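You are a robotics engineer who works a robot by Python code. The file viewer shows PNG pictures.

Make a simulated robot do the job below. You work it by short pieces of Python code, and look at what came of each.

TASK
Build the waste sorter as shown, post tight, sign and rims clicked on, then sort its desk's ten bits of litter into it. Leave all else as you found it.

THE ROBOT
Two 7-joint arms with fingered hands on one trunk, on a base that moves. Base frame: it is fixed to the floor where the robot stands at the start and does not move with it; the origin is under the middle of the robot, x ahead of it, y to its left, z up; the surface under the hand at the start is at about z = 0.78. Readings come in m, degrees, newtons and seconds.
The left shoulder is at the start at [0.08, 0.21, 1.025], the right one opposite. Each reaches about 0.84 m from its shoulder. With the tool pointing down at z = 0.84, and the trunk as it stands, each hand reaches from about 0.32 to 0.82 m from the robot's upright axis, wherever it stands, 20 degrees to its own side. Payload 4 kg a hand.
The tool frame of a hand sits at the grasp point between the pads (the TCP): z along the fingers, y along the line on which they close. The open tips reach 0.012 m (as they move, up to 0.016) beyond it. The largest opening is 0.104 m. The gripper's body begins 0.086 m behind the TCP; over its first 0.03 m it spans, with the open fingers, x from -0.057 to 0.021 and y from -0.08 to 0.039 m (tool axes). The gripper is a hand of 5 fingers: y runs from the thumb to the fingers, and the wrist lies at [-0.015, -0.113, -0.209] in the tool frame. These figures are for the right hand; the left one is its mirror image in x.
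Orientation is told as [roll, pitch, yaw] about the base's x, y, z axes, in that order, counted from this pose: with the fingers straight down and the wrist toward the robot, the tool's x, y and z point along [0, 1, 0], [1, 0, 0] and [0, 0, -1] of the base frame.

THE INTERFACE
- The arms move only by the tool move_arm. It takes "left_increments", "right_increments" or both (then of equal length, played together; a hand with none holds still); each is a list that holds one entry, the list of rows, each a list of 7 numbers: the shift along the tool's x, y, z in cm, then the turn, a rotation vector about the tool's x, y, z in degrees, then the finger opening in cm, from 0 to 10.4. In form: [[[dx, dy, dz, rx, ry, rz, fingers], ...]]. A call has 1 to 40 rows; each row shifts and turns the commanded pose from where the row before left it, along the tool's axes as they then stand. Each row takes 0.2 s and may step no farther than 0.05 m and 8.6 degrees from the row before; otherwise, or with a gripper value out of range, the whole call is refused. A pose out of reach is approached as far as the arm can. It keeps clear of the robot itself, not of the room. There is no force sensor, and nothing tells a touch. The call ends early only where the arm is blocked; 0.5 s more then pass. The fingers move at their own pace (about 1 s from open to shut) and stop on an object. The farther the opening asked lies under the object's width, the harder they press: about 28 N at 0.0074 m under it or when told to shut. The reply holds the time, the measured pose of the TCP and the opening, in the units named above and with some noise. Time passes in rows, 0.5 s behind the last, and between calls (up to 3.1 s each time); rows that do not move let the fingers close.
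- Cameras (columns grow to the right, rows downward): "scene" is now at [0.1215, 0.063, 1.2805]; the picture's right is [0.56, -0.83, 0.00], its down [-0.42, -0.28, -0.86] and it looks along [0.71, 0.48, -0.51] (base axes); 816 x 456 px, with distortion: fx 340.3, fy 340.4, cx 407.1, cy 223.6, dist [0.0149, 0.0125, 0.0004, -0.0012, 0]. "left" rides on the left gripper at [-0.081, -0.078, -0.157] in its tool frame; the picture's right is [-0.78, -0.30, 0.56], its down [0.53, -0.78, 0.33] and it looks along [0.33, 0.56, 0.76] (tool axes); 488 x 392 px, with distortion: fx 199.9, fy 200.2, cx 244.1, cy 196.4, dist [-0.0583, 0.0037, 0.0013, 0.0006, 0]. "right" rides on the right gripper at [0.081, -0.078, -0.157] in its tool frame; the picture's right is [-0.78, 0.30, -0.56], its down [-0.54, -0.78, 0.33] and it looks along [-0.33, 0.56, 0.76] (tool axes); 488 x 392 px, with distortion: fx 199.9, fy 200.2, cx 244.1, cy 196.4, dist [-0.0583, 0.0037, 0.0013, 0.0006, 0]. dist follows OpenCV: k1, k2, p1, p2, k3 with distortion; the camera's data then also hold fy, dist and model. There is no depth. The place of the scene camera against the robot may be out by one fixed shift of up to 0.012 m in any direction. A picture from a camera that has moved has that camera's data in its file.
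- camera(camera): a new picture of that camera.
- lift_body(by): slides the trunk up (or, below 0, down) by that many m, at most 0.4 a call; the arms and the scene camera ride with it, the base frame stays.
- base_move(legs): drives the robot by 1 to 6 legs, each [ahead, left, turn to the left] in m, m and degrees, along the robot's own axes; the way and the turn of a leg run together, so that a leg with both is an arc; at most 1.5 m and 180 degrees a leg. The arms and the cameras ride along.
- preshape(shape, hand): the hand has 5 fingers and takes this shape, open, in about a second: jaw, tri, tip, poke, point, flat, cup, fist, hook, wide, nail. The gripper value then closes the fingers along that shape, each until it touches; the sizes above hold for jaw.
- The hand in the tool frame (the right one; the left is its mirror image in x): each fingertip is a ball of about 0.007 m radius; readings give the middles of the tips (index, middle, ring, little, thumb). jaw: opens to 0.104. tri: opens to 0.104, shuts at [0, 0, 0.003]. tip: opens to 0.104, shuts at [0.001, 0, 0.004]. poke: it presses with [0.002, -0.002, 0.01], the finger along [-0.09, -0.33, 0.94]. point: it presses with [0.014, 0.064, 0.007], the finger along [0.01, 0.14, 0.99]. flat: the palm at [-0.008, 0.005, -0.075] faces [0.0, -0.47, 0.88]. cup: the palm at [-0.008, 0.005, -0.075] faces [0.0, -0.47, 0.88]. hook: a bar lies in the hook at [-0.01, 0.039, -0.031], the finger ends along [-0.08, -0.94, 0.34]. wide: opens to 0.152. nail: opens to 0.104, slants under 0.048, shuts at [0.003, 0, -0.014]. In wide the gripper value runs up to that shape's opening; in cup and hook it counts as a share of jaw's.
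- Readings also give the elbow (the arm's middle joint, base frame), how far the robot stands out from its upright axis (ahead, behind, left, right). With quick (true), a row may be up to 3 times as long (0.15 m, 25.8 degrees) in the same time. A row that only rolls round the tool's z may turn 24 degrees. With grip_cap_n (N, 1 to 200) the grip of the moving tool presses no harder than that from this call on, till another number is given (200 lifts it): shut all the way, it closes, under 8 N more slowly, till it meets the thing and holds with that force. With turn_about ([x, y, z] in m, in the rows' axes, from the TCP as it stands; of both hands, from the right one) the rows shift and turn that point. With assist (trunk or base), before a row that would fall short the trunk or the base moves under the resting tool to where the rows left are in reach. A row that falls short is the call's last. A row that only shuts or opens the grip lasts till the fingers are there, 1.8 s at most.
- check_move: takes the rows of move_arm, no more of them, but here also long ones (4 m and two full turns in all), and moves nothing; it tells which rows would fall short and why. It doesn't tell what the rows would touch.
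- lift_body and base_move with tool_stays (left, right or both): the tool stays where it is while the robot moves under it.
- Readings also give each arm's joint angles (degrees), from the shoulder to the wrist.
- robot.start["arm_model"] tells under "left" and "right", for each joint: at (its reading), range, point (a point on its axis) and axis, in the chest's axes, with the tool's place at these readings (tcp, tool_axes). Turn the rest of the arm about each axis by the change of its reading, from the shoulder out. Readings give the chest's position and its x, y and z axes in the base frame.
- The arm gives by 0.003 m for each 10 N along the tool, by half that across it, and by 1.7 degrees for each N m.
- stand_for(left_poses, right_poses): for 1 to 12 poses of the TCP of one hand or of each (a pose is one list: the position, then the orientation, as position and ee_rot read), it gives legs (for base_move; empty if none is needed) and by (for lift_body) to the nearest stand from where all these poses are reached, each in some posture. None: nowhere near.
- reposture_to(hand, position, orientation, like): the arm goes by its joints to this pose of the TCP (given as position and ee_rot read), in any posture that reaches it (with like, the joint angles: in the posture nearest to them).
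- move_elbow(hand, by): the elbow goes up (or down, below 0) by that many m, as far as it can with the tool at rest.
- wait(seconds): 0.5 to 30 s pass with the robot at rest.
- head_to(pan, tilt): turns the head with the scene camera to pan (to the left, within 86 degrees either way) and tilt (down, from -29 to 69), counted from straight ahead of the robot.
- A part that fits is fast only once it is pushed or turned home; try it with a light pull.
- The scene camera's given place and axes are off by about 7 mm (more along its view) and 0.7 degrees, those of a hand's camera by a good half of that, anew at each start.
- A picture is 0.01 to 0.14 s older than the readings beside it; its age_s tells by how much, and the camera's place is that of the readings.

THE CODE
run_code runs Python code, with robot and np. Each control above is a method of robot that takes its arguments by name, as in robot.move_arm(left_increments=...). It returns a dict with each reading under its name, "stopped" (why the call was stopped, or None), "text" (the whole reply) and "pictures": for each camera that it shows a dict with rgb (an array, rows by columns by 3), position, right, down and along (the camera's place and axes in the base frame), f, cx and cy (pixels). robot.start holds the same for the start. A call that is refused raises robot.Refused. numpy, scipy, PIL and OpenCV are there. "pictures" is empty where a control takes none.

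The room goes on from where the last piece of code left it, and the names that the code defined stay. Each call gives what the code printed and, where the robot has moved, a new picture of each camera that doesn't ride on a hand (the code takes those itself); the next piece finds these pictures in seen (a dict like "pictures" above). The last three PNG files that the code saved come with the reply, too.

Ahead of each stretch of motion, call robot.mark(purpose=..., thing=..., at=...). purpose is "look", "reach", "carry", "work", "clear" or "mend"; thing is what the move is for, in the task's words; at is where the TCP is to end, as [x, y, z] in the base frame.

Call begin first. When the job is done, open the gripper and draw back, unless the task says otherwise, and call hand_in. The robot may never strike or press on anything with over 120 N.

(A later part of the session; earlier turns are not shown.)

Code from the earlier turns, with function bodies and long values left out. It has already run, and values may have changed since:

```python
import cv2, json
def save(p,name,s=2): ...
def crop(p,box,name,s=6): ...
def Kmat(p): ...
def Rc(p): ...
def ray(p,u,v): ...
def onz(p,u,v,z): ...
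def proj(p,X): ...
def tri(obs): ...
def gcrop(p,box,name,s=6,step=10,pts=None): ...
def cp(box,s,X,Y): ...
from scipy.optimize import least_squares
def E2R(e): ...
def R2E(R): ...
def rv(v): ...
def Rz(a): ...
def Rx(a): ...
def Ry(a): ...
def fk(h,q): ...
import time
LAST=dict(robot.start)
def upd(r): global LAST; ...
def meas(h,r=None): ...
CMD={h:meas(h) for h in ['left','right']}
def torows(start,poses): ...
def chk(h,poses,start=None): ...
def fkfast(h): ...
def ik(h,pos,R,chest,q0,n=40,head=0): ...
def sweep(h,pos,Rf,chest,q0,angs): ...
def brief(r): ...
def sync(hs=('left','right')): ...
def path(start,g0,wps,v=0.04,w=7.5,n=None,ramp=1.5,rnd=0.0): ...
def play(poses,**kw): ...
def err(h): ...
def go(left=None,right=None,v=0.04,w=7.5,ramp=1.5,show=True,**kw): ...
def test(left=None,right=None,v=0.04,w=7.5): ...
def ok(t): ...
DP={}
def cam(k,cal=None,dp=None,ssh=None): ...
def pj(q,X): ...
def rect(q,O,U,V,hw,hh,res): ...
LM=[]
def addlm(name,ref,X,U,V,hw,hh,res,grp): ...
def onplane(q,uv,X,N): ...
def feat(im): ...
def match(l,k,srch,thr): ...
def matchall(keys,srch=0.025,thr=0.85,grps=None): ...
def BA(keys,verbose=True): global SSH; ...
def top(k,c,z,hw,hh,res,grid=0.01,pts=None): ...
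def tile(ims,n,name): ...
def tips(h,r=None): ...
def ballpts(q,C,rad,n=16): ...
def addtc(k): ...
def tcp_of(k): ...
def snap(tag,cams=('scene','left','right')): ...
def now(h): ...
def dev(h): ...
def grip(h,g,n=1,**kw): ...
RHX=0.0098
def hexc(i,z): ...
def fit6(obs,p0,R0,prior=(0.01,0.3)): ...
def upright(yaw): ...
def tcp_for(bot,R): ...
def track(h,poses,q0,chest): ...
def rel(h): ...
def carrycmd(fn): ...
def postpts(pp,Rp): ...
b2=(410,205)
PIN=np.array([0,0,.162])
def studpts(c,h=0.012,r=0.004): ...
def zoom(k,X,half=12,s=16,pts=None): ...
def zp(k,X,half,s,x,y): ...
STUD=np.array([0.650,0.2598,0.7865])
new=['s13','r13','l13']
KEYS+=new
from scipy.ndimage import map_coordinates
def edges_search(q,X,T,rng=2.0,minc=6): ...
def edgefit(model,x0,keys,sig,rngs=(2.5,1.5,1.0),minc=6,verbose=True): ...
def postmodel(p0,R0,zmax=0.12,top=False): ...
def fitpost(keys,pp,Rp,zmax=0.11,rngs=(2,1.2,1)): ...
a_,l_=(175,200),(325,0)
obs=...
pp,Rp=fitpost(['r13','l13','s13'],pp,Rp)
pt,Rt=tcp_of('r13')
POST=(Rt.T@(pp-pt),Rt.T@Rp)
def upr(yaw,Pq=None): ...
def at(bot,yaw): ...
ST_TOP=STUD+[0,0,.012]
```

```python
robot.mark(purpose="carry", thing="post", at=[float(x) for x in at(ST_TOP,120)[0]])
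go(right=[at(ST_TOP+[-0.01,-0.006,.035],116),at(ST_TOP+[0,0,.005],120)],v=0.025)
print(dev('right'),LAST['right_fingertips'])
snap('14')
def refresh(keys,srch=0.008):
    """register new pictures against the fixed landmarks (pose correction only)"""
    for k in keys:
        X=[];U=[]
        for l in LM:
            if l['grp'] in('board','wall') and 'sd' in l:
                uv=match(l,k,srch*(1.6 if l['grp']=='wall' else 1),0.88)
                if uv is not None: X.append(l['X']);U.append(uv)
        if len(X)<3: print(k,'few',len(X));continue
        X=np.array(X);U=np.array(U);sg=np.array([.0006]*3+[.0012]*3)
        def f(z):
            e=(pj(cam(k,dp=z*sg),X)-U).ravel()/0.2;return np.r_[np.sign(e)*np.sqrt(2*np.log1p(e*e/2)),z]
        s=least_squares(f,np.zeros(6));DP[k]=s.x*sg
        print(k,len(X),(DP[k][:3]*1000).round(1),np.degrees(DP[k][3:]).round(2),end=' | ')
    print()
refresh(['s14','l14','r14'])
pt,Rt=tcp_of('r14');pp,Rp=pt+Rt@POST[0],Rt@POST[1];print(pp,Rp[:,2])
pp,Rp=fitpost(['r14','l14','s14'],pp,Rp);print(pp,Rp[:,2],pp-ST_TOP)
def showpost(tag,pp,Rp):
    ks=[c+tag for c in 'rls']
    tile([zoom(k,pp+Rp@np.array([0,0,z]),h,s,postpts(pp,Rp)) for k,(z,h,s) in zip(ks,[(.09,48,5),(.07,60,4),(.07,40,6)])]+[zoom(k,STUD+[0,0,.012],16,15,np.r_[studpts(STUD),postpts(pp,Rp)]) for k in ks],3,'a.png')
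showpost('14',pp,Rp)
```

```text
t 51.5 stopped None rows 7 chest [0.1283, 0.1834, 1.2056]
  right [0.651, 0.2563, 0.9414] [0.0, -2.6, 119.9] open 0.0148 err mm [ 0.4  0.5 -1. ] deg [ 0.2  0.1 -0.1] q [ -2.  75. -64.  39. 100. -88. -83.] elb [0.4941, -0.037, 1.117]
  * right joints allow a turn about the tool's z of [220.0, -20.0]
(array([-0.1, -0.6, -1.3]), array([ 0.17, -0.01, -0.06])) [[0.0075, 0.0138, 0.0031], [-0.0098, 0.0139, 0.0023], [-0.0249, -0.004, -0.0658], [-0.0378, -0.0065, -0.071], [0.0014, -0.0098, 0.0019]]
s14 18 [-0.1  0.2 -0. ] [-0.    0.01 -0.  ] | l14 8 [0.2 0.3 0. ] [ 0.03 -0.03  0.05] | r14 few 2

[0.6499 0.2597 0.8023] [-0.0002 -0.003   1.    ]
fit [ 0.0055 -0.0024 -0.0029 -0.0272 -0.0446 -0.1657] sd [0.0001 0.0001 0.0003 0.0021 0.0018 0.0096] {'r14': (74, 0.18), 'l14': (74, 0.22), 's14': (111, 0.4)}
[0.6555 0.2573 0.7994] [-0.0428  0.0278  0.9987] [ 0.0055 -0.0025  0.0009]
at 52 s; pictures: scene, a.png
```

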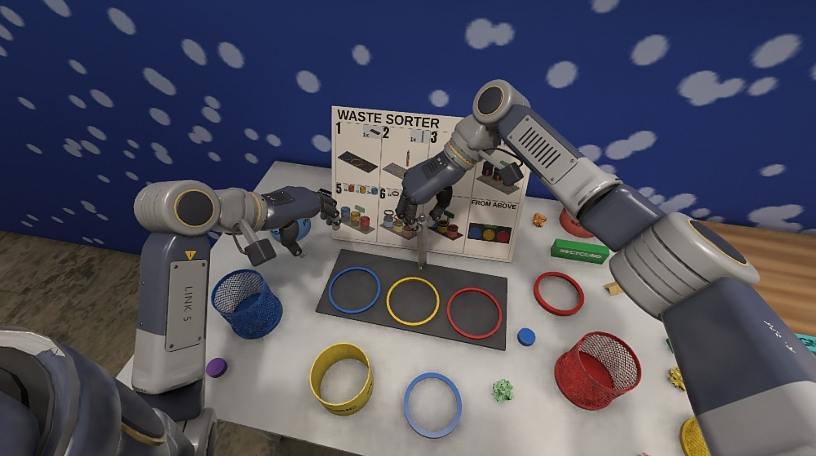

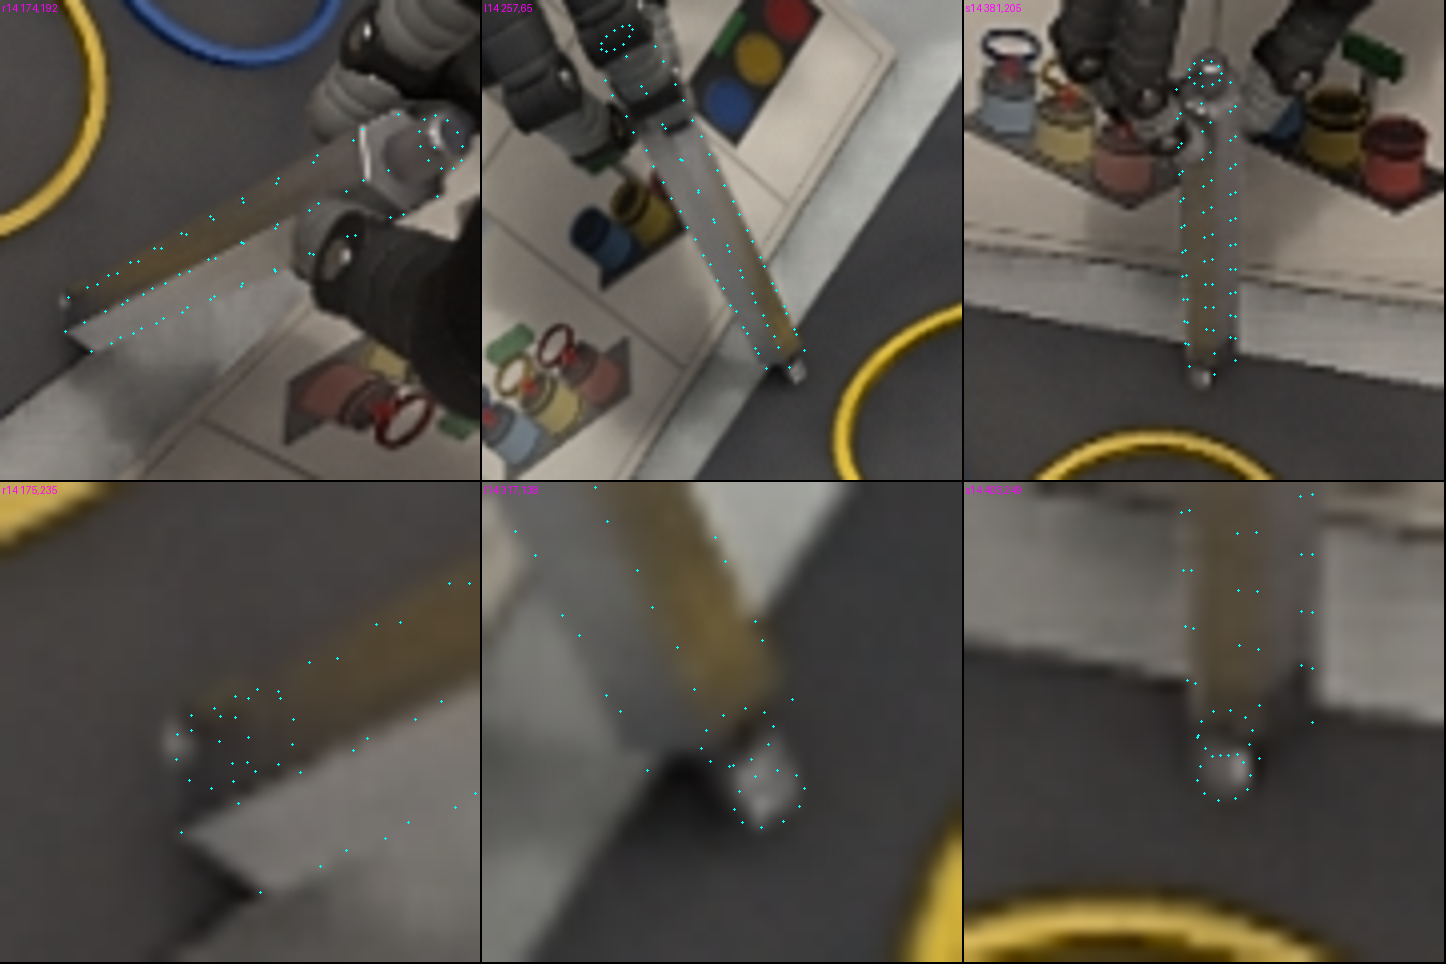

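```python
C1=STUD+[0,0,.012]
def Z(k,X,h,s,x,y): return zp(k,X,h,s,x,y)[1:]
Cr=pp+Rp@np.array([0,0,.09]);Cs=pp+Rp@np.array([0,0,.07])
print([np.round(pj(cam(k),pp+Rp@hexc(i,0))[0],1) for k in ['r14','l14','s14'] for i in range(6)])
obs=[('r14',hexc(4,0),Z('r14',C1,16,15,183,835-482)),('r14',hexc(5,0),Z('r14',C1,16,15,265,890-482)),('r14',hexc(3,.15),Z('r14',Cr,48,5,364,128)),('r14',hexc(4,.15),Z('r14',Cr,48,5,369,180)),
     ('l14',hexc(1,0),Z('l14',C1,16,15,725-482,738-482)),('l14',hexc(2,0),Z('l14',C1,16,15,785-482,678-482)),('l14',hexc(0,0),Z('l14',C1,16,15,628-482,750-482)),
     ('s14',PIN,Z('s14',Cs,40,6,1211-964,64))]
for k,X,uv in obs: print(k,np.round(uv,1),pj(cam(k),pp+Rp@X)[0].round(1))
```

```text
[array([197.6, 259. ]), array([198.1, 252.4]), array([193. , 248.5]), array([187.3, 251.1]), array([186.6, 257.9]), array([191.9, 261.9]), array([325.7, 152.8]), array([327.5, 156.7]), array([333.3, 156.4]), array([337.2, 152. ]), array([335.2, 148.1]), array([329.5, 148.5]), array([420.9, 259.4]), array([417.4, 261.8]), array([418.1, 265.6]), array([422.2, 267. ]), array([425.7, 264.5]), array([425. , 260.7])]
r14 [186.7 258. ] [186.6 257.9]
r14 [192.2 261.7] [191.9 261.9]
r14 [246.3 217.1] [246.  217.5]
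r14 [247.3 227.5] [246.3 227.7]
l14 [332.7 154.6] [327.5 156.7]
l14 [336.7 150.6] [333.3 156.4]
l14 [326.2 155.4] [325.7 152.8]
s14 [421.7 215.2] [420.7 216.7]
at 52 s; pictures: none, as the robot has not moved
```

```python
obs[4]=('l14',hexc(2,0),obs[4][2]);obs[5]=('l14',hexc(3,0),obs[5][2]);obs[6]=('l14',hexc(1,0),obs[6][2])
pp,Rp=fit6(obs,pp,Rp);print(pp,Rp[:,2],pp-ST_TOP)
pp,Rp=fitpost(['r14','l14','s14'],pp,Rp,rngs=(1.2,1,1));print(pp,Rp[:,2],pp-ST_TOP)
pt,Rt=tcp_of('r14');POST=(Rt.T@(pp-pt),Rt.T@Rp);print(POST,POST[0]+POST[1]@np.array([0,0,.137]))
showpost('14',pp,Rp)
```

```text
res px [ 0.4 -0.2  0.2  0.3  0.5  0.  -0.3  0.  -0.   0.3 -0.  -0.1  0.7 -0.3  0.2  0.5] sd mm [0.3 0.3 0.5]
[0.6556 0.2566 0.803 ] [-0.0451  0.0194  0.9988] [ 0.0056 -0.0032  0.0045]
fit [-0.0001  0.0006 -0.0029 -0.0092  0.0012  0.0077] sd [0.0001 0.0001 0.0003 0.0023 0.0017 0.0097] {'r14': (72, 0.21), 'l14': (76, 0.22), 's14': (111, 0.42)}
[0.6556 0.2572 0.8001] [-0.0441  0.0282  0.9986] [ 0.0056 -0.0026  0.0016]
(array([-0.0052, -0.0072,  0.1409]), array([[-0.9816, -0.1898,  0.0233],
       [-0.187 ,  0.9781,  0.091 ],
       [-0.04  ,  0.085 , -0.9956]])) [-0.002   0.0053  0.0046]
at 52 s; pictures: a.png
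```

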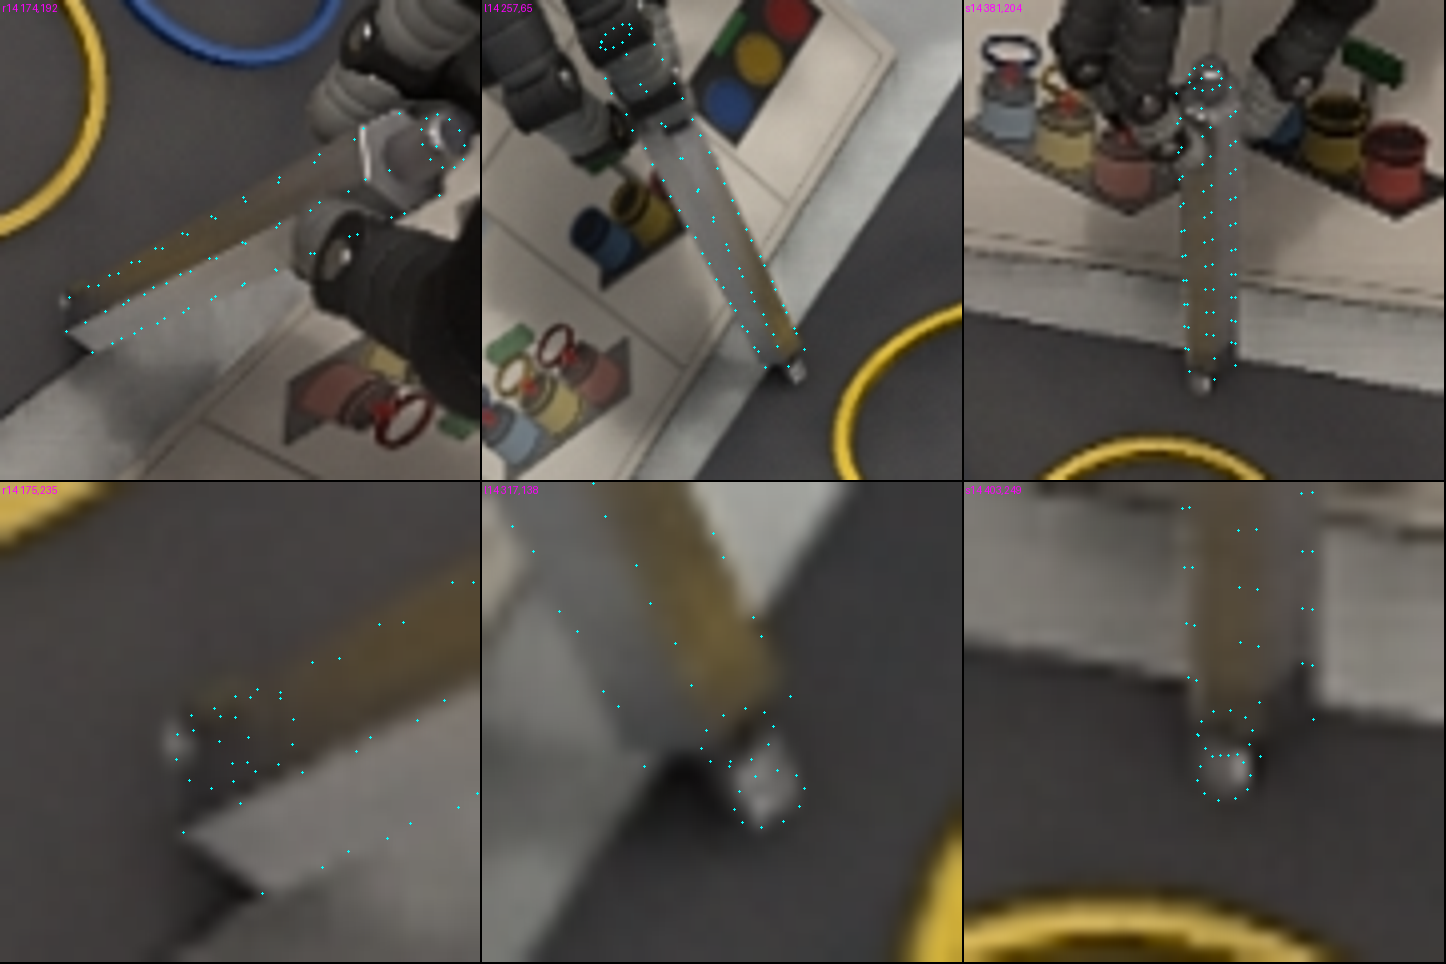

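```python
pp,Rp=fit6(obs,pp,Rp);pp=pp+[0,0.0002,0]
POST=(Rt.T@(pp-pt),Rt.T@Rp)
d=dev('right')[0]/1000
p_,R_=at(ST_TOP+[0,0,.003],120)
go(right=[(p_-d,R_)],v=0.003,w=1.5)
print(dev('right'),LAST['right_fingertips'])
snap('15');refresh(['s15','l15'])
pt,Rt=tcp_of('r15');pp,Rp=pt+Rt@POST[0],Rt@POST[1];print(pp-ST_TOP,Rp[:,2])
showpost('15',pp,Rp)
```

```text
res px [ 0.4 -0.2  0.2  0.3  0.5  0.  -0.3  0.  -0.   0.3 -0.  -0.1  0.7 -0.3  0.2  0.5] sd mm [0.3 0.3 0.5]
t 52.8 stopped None rows 4 chest [0.1283, 0.1834, 1.2056]
  right [0.6521, 0.2561, 0.9407] [1.4, -4.8, 119.6] open 0.0155 err mm [ 0.9 -0.1 -0.2] deg [ 0.1 -0.2 -0.4] q [ -3.  75. -63.  36. 101. -90. -84.] elb [0.4937, -0.0327, 1.1186]
  * right joints allow a turn about the tool's z of [210.0, -20.0]
(array([-0.2, -1.8, -1.1]), array([ 0.07, -0.22, -0.16])) [[0.0075, 0.0138, 0.0033], [-0.011, 0.014, 0.0016], [-0.0249, -0.004, -0.0658], [-0.0378, -0.0065, -0.071], [-0.0001, -0.0094, 0.001]]
s15 19 [-0.1  0.2 -0. ] [-0.    0.01  0.  ] | l15 8 [0.2 0.3 0.1] [ 0.02 -0.02  0.05] | 
[ 0.0005 -0.001   0.0032] [-0.0039 -0.0012  1.    ]
at 53 s; pictures: scene, a.png
```

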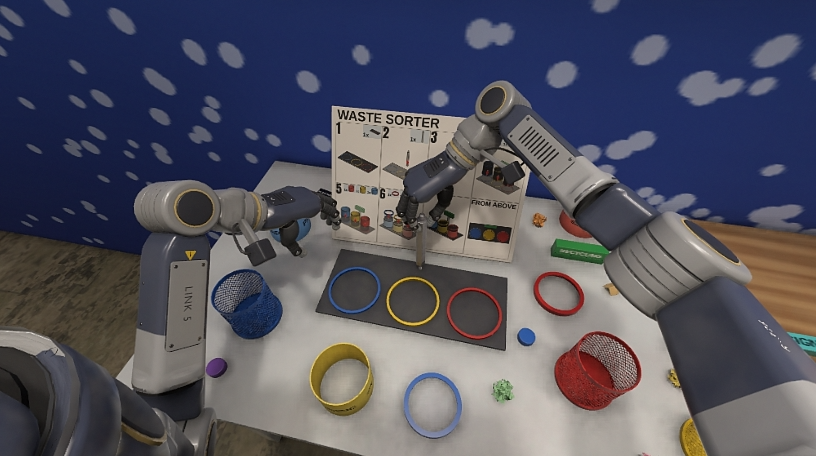

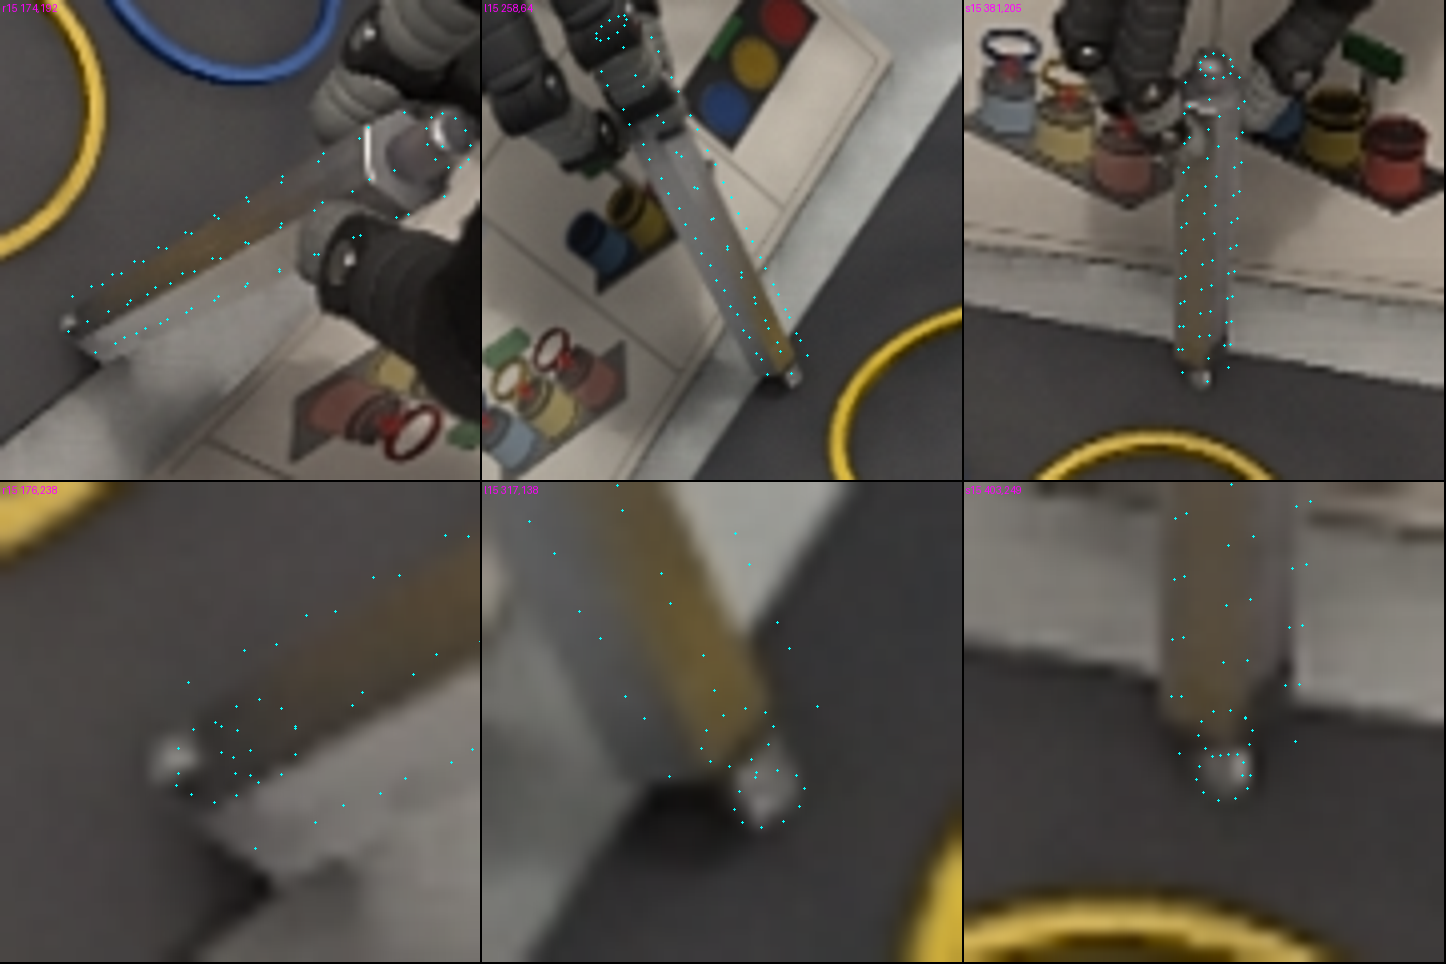

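```python
Cr=pp+Rp@np.array([0,0,.09]);Cs=pp+Rp@np.array([0,0,.07])
obs=[('r15',hexc(4,0),Z('r15',C1,16,15,190,822-482)),('r15',hexc(5,0),Z('r15',C1,16,15,278,887-482)),('r15',hexc(3,.15),Z('r15',Cr,48,5,368,127)),('r15',hexc(4,.15),Z('r15',Cr,48,5,369,178)),
     ('l15',hexc(2,0),Z('l15',C1,16,15,715-482,772-482)),('l15',hexc(3,0),Z('l15',C1,16,15,775-482,712-482)),('l15',hexc(1,0),Z('l15',C1,16,15,620-482,780-482)),
     ('s15',PIN,Z('s15',Cs,40,6,1211-964,65)),('s15',hexc(3,0),Z('s15',C1,16,15,1162-964,715-482))]
pp,Rp=fit6(obs,pp,Rp);print(pp,Rp[:,2],pp-ST_TOP)
def fitpost(keys,pp,Rp,zmax=0.11,rngs=(2,1.2,1),zs=0.0002):
    x=edgefit(postmodel(pp,Rp,zmax),np.zeros(6),keys,[.003,.003,zs]+[.03,.03,.15],rngs)
    return pp+x[:3],cv2.Rodrigues(x[3:])[0]@Rp
pp,Rp=fitpost(['r15','l15','s15'],pp,Rp,rngs=(1.2,1,1),zs=0.0001);print(pp,Rp[:,2],pp-ST_TOP)
POST=(Rt.T@(pp-pt),Rt.T@Rp);print(POST,POST[0]+POST[1]@np.array([0,0,.137]))
showpost('15',pp,Rp)
```

```text
res px [ 1.3 -0.7  0.2 -0.3  0.7  0.1 -0.3 -0.3 -0.9  0.7 -0.3  0.7 -0.1 -0.2  0.6  0.3  4.6  2.3] sd mm [0.3 0.3 0.5]
[0.6556 0.2602 0.8009] [-0.0322 -0.0068  0.9995] [0.0056 0.0004 0.0024]
fit [-0.001   0.001  -0.     -0.014   0.0032  0.1409] sd [0.0001 0.0001 0.0001 0.0022 0.0019 0.0095] {'r15': (70, 0.35), 'l15': (77, 0.21), 's15': (100, 0.33)}
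[0.6546 0.2612 0.8009] [-0.0287  0.0029  0.9996] [0.0046 0.0014 0.0024]
(array([-0.0098, -0.0075,  0.1387]), array([[-0.9818, -0.1839,  0.048 ],
       [-0.1785,  0.9789,  0.0996],
       [-0.0653,  0.0892, -0.9939]])) [-0.0032  0.0062  0.0026]
at 53 s; pictures: a.png
```

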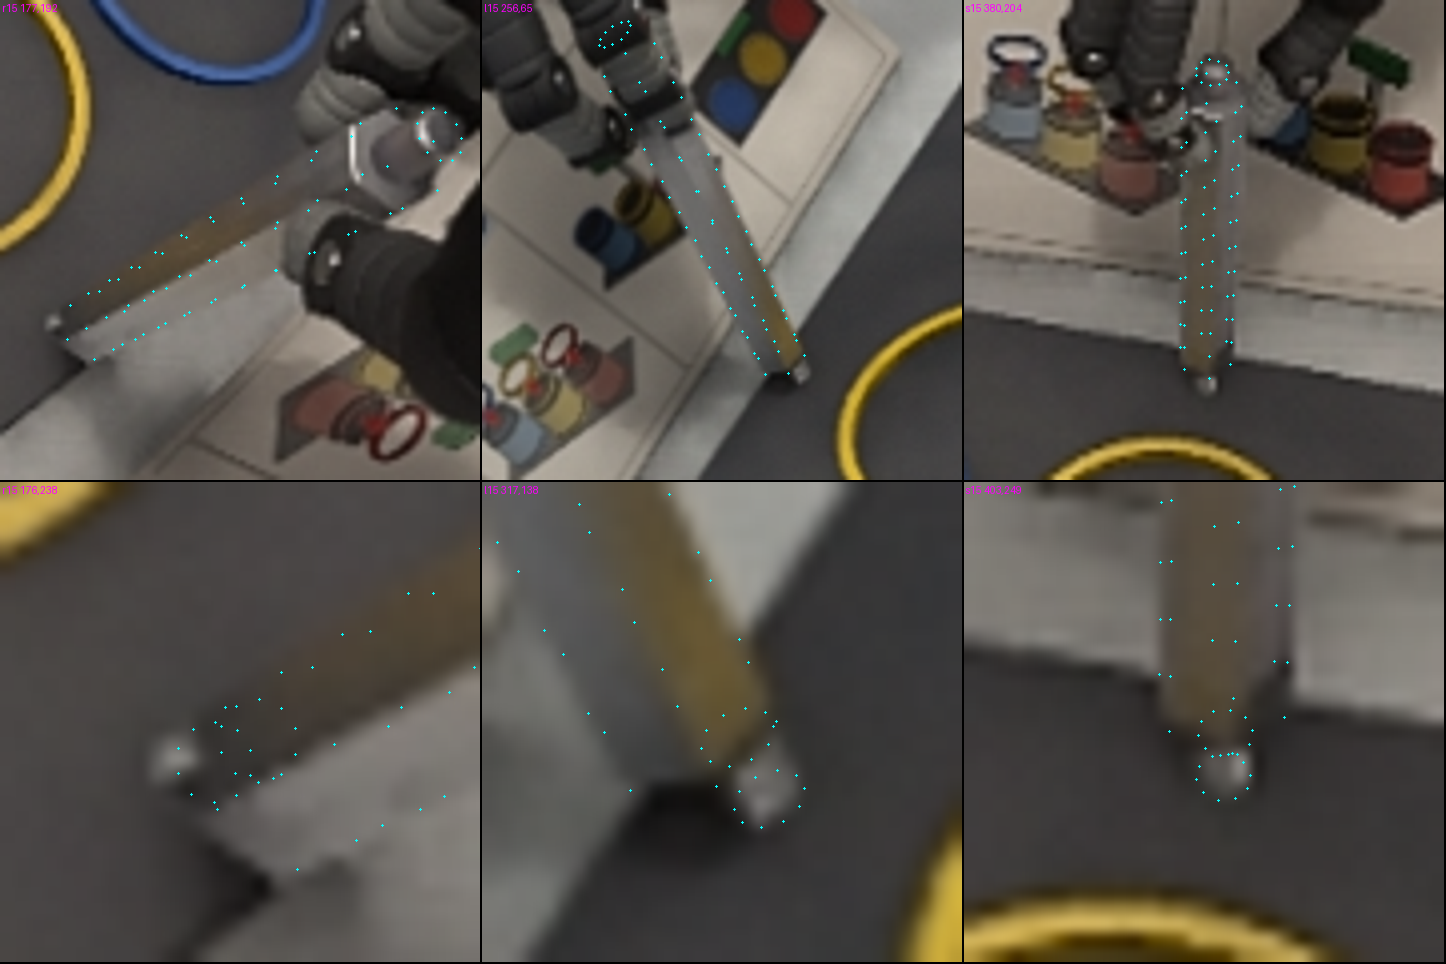

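```python
go(right=[(CMD['right'][0]+[-0.005,-0.001,0],CMD['right'][1])],v=0.003,w=1.5)
print(dev('right'),LAST['right_fingertips'])
snap('16');refresh(['s16','l16'])
pt,Rt=tcp_of('r16');pp,Rp=pt+Rt@POST[0],Rt@POST[1];print(pp-ST_TOP,Rp[:,2])
showpost('16',pp,Rp)
pp,Rp=fitpost(['r16','l16','s16'],pp,Rp,rngs=(2,1.2,1),zs=0.0001);print(pp,Rp[:,2],pp-ST_TOP)
```

```text
t 53.9 stopped None rows 4 chest [0.1284, 0.1835, 1.2056]
  right [0.6458, 0.2535, 0.9414] [1.9, -4.8, 119.9] open 0.0162 err mm [-0.4 -1.7  0.5] deg [-0.1  0.2 -0. ] q [ -2.  74. -63.  37. 101. -90. -83.] elb [0.4917, -0.0361, 1.1163]
  * right joints allow a turn about the tool's z of [220.0, -20.0]
(array([-0. , -0.1, -0.2]), array([-0.1 ,  0.2 , -0.13])) [[0.0085, 0.0129, 0.0028], [-0.009, 0.0152, 0.0021], [-0.0249, -0.004, -0.0658], [-0.0378, -0.0065, -0.071], [-0.0018, -0.0111, 0.0008]]
s16 19 [-0.1  0.2  0. ] [-0.01  0.01  0.  ] | l16 8 [0.2 0.3 0.1] [ 0.01 -0.02  0.05] | 
[-0.0014  0.0016  0.0032] [-0.0212  0.0058  0.9998]
fit [-0.0033  0.0003 -0.      0.0114  0.0405  0.1063] sd [0.0001 0.0001 0.0001 0.002  0.0016 0.0105] {'r16': (74, 0.22), 'l16': (71, 0.18), 's16': (65, 0.43)}
[0.6453 0.2618 0.8017] [ 0.0193 -0.0057  0.9998] [-0.0047  0.002   0.0032]
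at 54 s; pictures: scene, a.png
```

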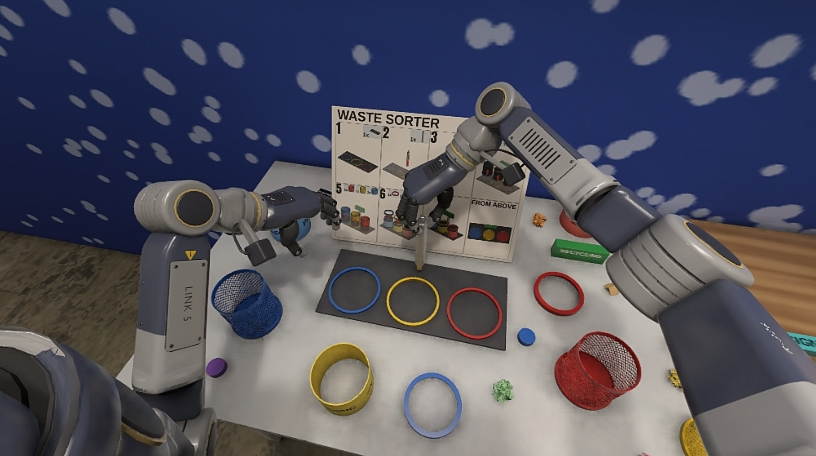

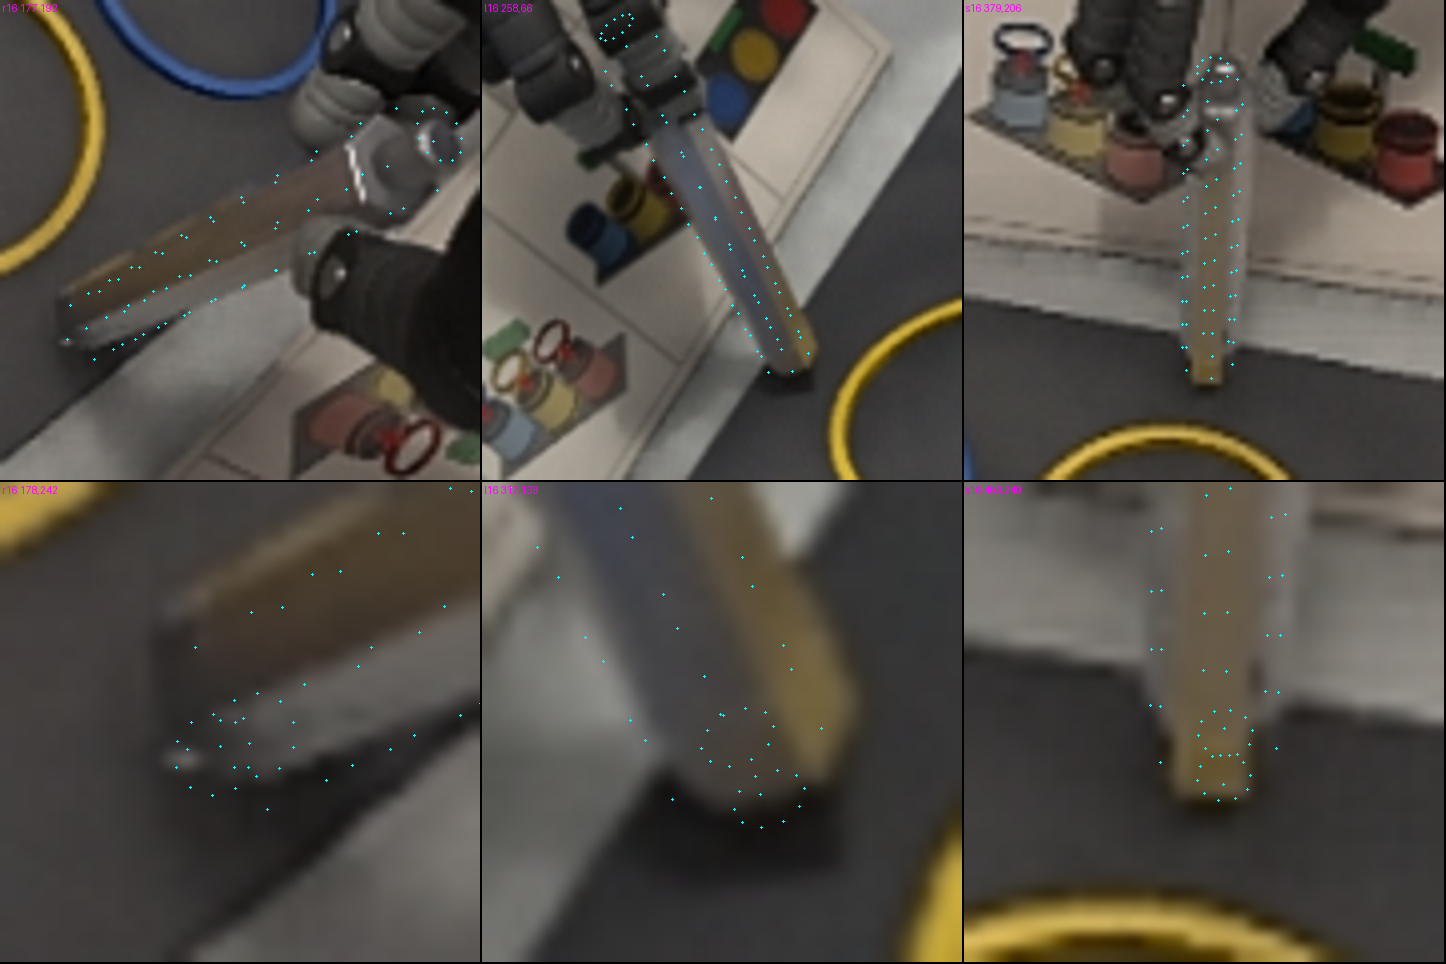

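```python
def quick(tag):
    global pp,Rp
    snap(tag)
    DP['s'+tag]=DP['s16'];DP['l'+tag]=DP['l16']
    print(tag,LAST['t'],LAST['right_opening'],[LAST['right_fingertips'][i] for i in(0,1,4)],dev('right'))
    return [zoom(c+tag,STUD+[0,0,.016],20,10,studpts(STUD)) for c in 'rls']
grip('right',0,2,grip_cap_n=14)
A=quick('17')
upd(robot.wait(seconds=0.6))
B=quick('18')
tile([zoom(c+'16',STUD+[0,0,.016],20,10,studpts(STUD)) for c in 'rls']+A+B,3,'a.png')
```

```text
t 54.8 None open 0.0171 tips [[0.0085, 0.0129, 0.0028], [-0.01, 0.0145, 0.0022], [-0.0249, -0.004, -0.0658], [-0.0378, -0.0065, -0.071], [-0.0002, -0.0125, 0.0022]]
17 54.8 0.0171 [[0.0085, 0.0129, 0.0028], [-0.01, 0.0145, 0.0022], [-0.0002, -0.0125, 0.0022]] (array([ 0.1, -0.2, -0.1]), array([-0.1 ,  0.22, -0.15]))
18 55.4 0.0171 [[0.0083, 0.0133, 0.0035], [-0.01, 0.0145, 0.0022], [-0.0002, -0.0125, 0.0028]] (array([ 0.1, -0.3, -0. ]), array([-0.1 ,  0.22, -0.13]))
at 55 s; pictures: scene, a.png
```

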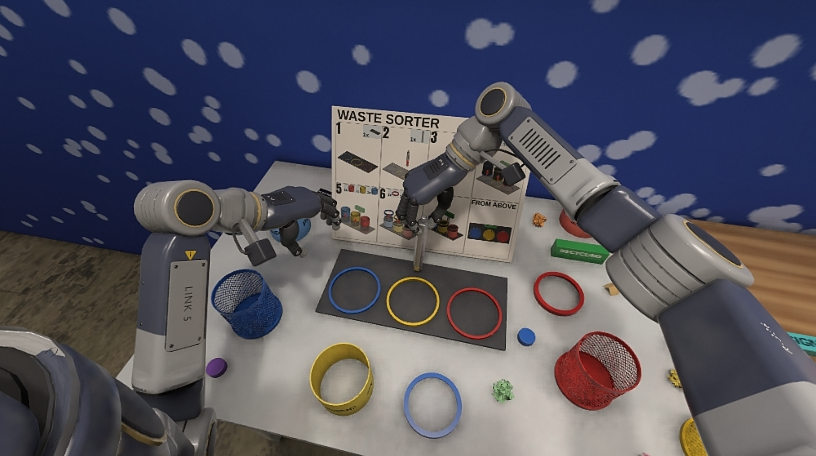

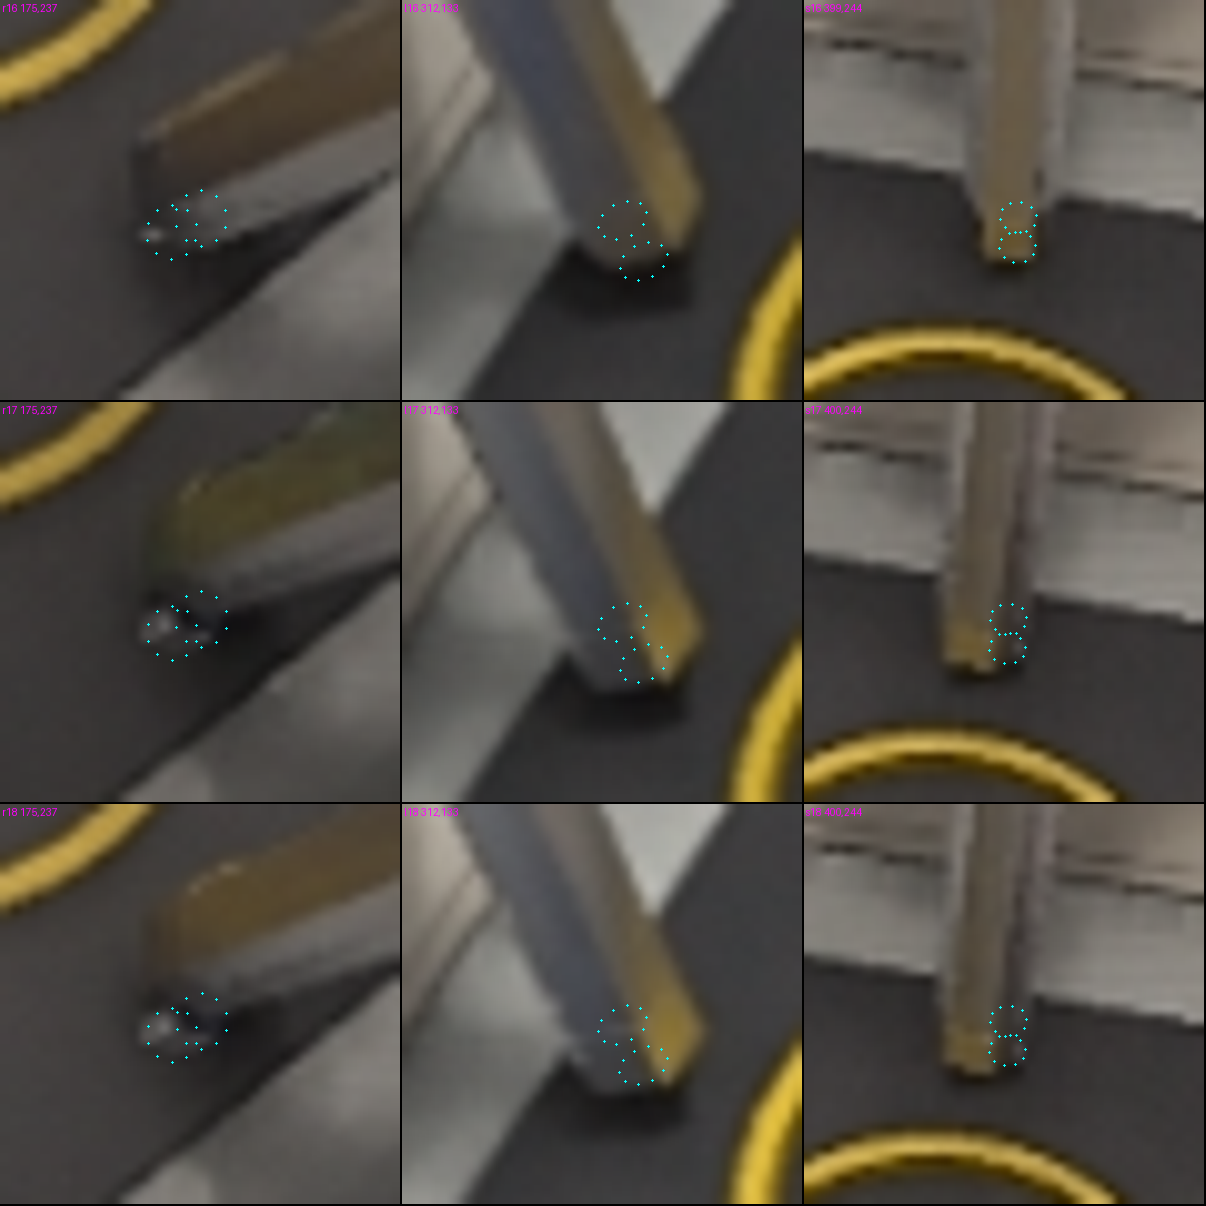

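```python
from scipy.optimize import differential_evolution, minimize
def gradimg(q):
    g=cv2.GaussianBlur(q['rgb'].astype(np.float32),(0,0),0.6)
    return cv2.Sobel(g,cv2.CV_32F,1,0,ksize=1)/2,cv2.Sobel(g,cv2.CV_32F,0,1,ksize=1)/2
def edgescore(Q,G,X,T,vis):
    uv=pj(Q,X);t=pj(Q,X+T*1e-4)-uv;t/=np.linalg.norm(t,axis=1,keepdims=True)+1e-12
    m=uv.astype(np.float32).reshape(1,-1,2)
    gx=cv2.remap(G[0],m,None,cv2.INTER_LINEAR)[0];gy=cv2.remap(G[1],m,None,cv2.INTER_LINEAR)[0]
    gn=np.linalg.norm(-t[:,1:2]*gx+t[:,0:1]*gy,axis=1);gt=np.linalg.norm(t[:,0:1]*gx+t[:,1:2]*gy,axis=1)
    return (np.log1p(np.maximum(gn-gt,0)/4)*vis).sum()
ZS=np.linspace(0.004,0.112,22);HX=np.array([hexc(i,0) for i in range(7)])
MX=np.concatenate([np.r_[HX[i]+np.outer(ZS,[0,0,1]),HX[i]+np.outer([.2,.4,.6,.8],HX[i+1]-HX[i]),HX[i]+[0,0,.15]+np.outer([.2,.4,.6,.8],HX[i+1]-HX[i])] for i in range(6)])
MT=np.concatenate([np.r_[np.tile([0,0,1.],(22,1)),np.tile((HX[i+1]-HX[i])/RHX,(8,1))] for i in range(6)])
FN=np.c_[np.cos(np.radians(30+60*np.arange(6))),np.sin(np.radians(30+60*np.arange(6)))]
def postpose(x):
    a=np.array([x[3],x[4],1.]);a/=np.linalg.norm(a);c=np.cross([0,0,1.],a)
    return np.array(x[:3]),cv2.Rodrigues(c)[0]@Rz(x[5])
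def gfitpost(keys,bot,top,dxy=0.009,dz=0.002,dtop=0.004,seed=0):
    Q={k:cam(k) for k in keys};G={k:gradimg(Q[k]) for k in keys}
    def un(y): return postpose([y[0],y[1],y[2],(y[3]-y[0])/.14,(y[4]-y[1])/.14,y[5]])
    def f(y):
        p,R=un(y);X=p+MX@R.T;T=MT@R.T;s=0
        for k in keys:
            c=R.T@(Q[k]['position']-p);fv=FN@c[:2]>0.012
            vis=np.concatenate([np.r_[np.full(22,fv[i] or fv[i-1]),np.full(4,fv[i]),np.full(4,fv[i] and k[0]!='l')] for i in range(6)])
            s+=edgescore(Q[k],G[k],X,T,vis)
        return -s
    bd=[(bot[0]-dxy,bot[0]+dxy),(bot[1]-dxy,bot[1]+dxy),(bot[2]-dz,bot[2]+dz),(top[0]-dtop,top[0]+dtop),(top[1]-dtop,top[1]+dtop),(-5,65)]
    s=differential_evolution(f,bd,popsize=12,maxiter=60,tol=1e-3,seed=seed,polish=False)
    p,R=un(s.x);print('post foot-stud mm',((p-ST_TOP)*1000).round(1),'axis',R[:,2].round(3),'roll',round(s.x[5],1),'score',round(-s.fun));return p,R
t0=time.time()
pt,Rt=tcp_of('r18')
pp,Rp=gfitpost(['r18','l18','s18'],[0.645,0.263,0.802],pt+Rt@np.array([-0.001,0.004,0]));print(time.time()-t0)
showpost('18',pp,Rp)
```

```text
post foot-stud mm [-7.4  6.   2.5] axis [ 0.019 -0.053  0.998] roll 25.1 score 432
6.340933084487915
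at 55 s; pictures: a.png
```

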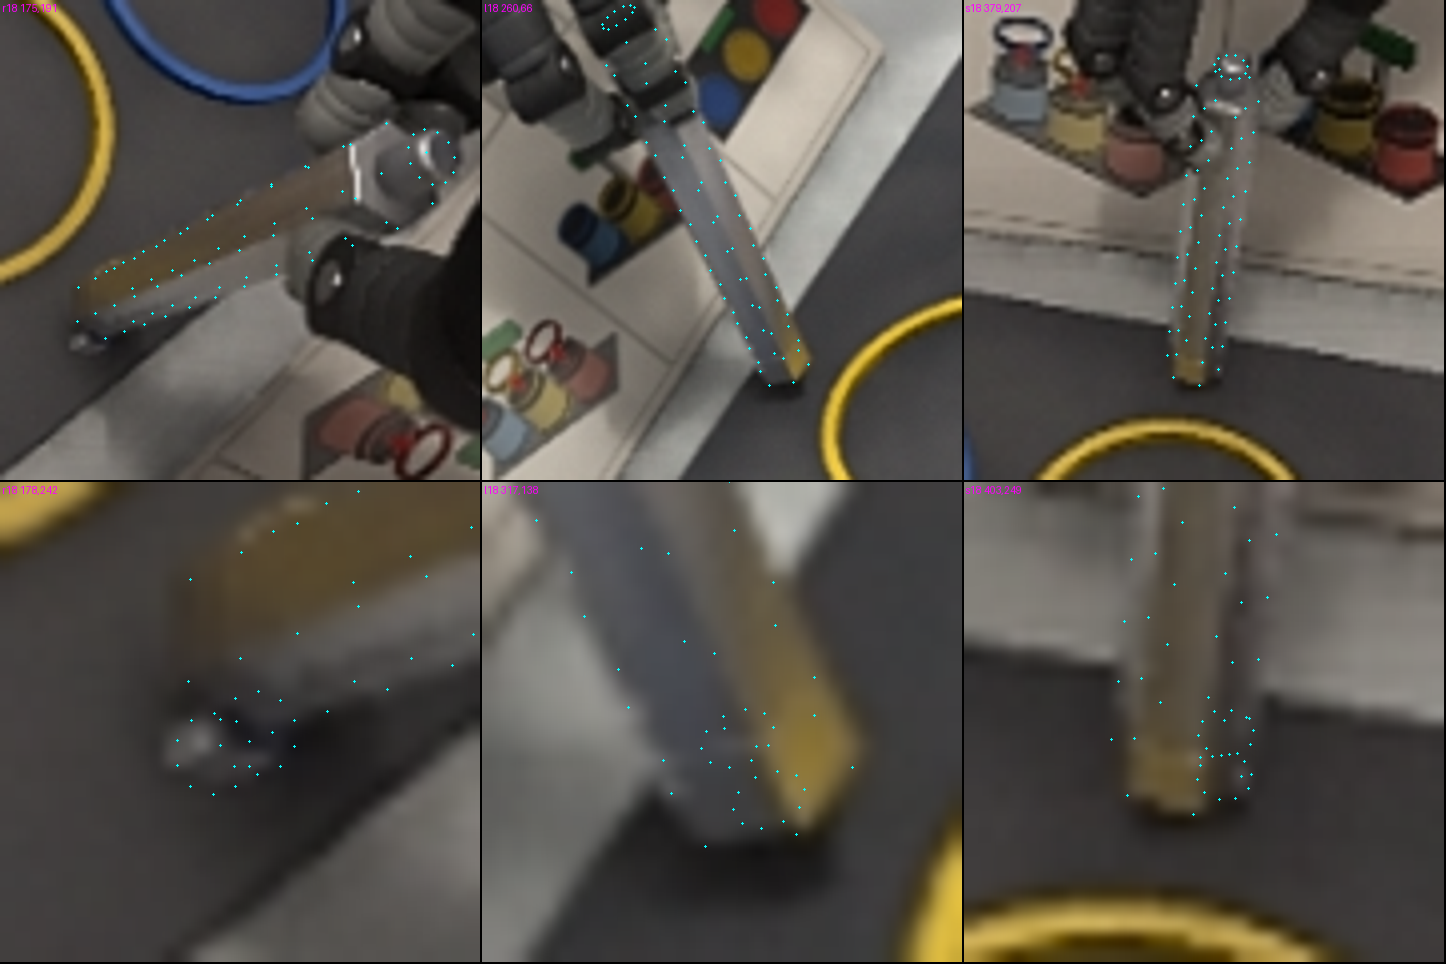

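```python
POST=(Rt.T@(pp-pt),Rt.T@Rp);print(POST)
p_,R_=at(ST_TOP+[0,0,.003],120)
go(right=[(p_,R_)],v=0.003,w=1.2)
print(dev('right'),LAST['right_fingertips'])
snap('19');refresh(['s19','l19'])
pt,Rt=tcp_of('r19');pp,Rp=pt+Rt@POST[0],Rt@POST[1];print(pp-ST_TOP,Rp[:,2])
pp,Rp=gfitpost(['r19','l19','s19'],pp,pp+Rp[:,2]*.14,dxy=0.007,dz=0.0015)
showpost('19',pp,Rp)
```

```text
(array([-0.0068, -0.0006,  0.1402]), array([[-0.9957, -0.0818,  0.0432],
       [-0.0806,  0.9963,  0.0287],
       [-0.0454,  0.0251, -0.9987]]))
t 56.6 stopped None rows 5 chest [0.1284, 0.1835, 1.2056]
  right [0.6515, 0.2575, 0.941] [2.4, -1.7, 120.2] open 0.0171 err mm [ 0.4  1.  -0.8] deg [ 0.1 -0.   0.2] q [ -5.  76. -64.  34. 100. -90. -83.] elb [0.4953, -0.0247, 1.1238]
  * right joints allow a turn about the tool's z of [210.0, -20.0]
(array([-0.6, -0.2, -0.1]), array([-0.02, -0.09,  0.25])) [[0.0083, 0.0133, 0.0035], [-0.01, 0.0145, 0.0022], [-0.0249, -0.004, -0.0658], [-0.0378, -0.0065, -0.071], [-0.0002, -0.0125, 0.0028]]
s19 18 [-0.1  0.2 -0. ] [-0.01  0.01 -0.  ] | l19 8 [0.1 0.3 0.1] [ 0.02 -0.02  0.05] | 
[-0.0004 -0.0002  0.0029] [-0.0015  0.0003  1.    ]
post foot-stud mm [ 0.7 -1.   3.9] axis [-0.002  0.003  1.   ] roll 12.4 score 429
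at 57 s; pictures: scene, a.png
```

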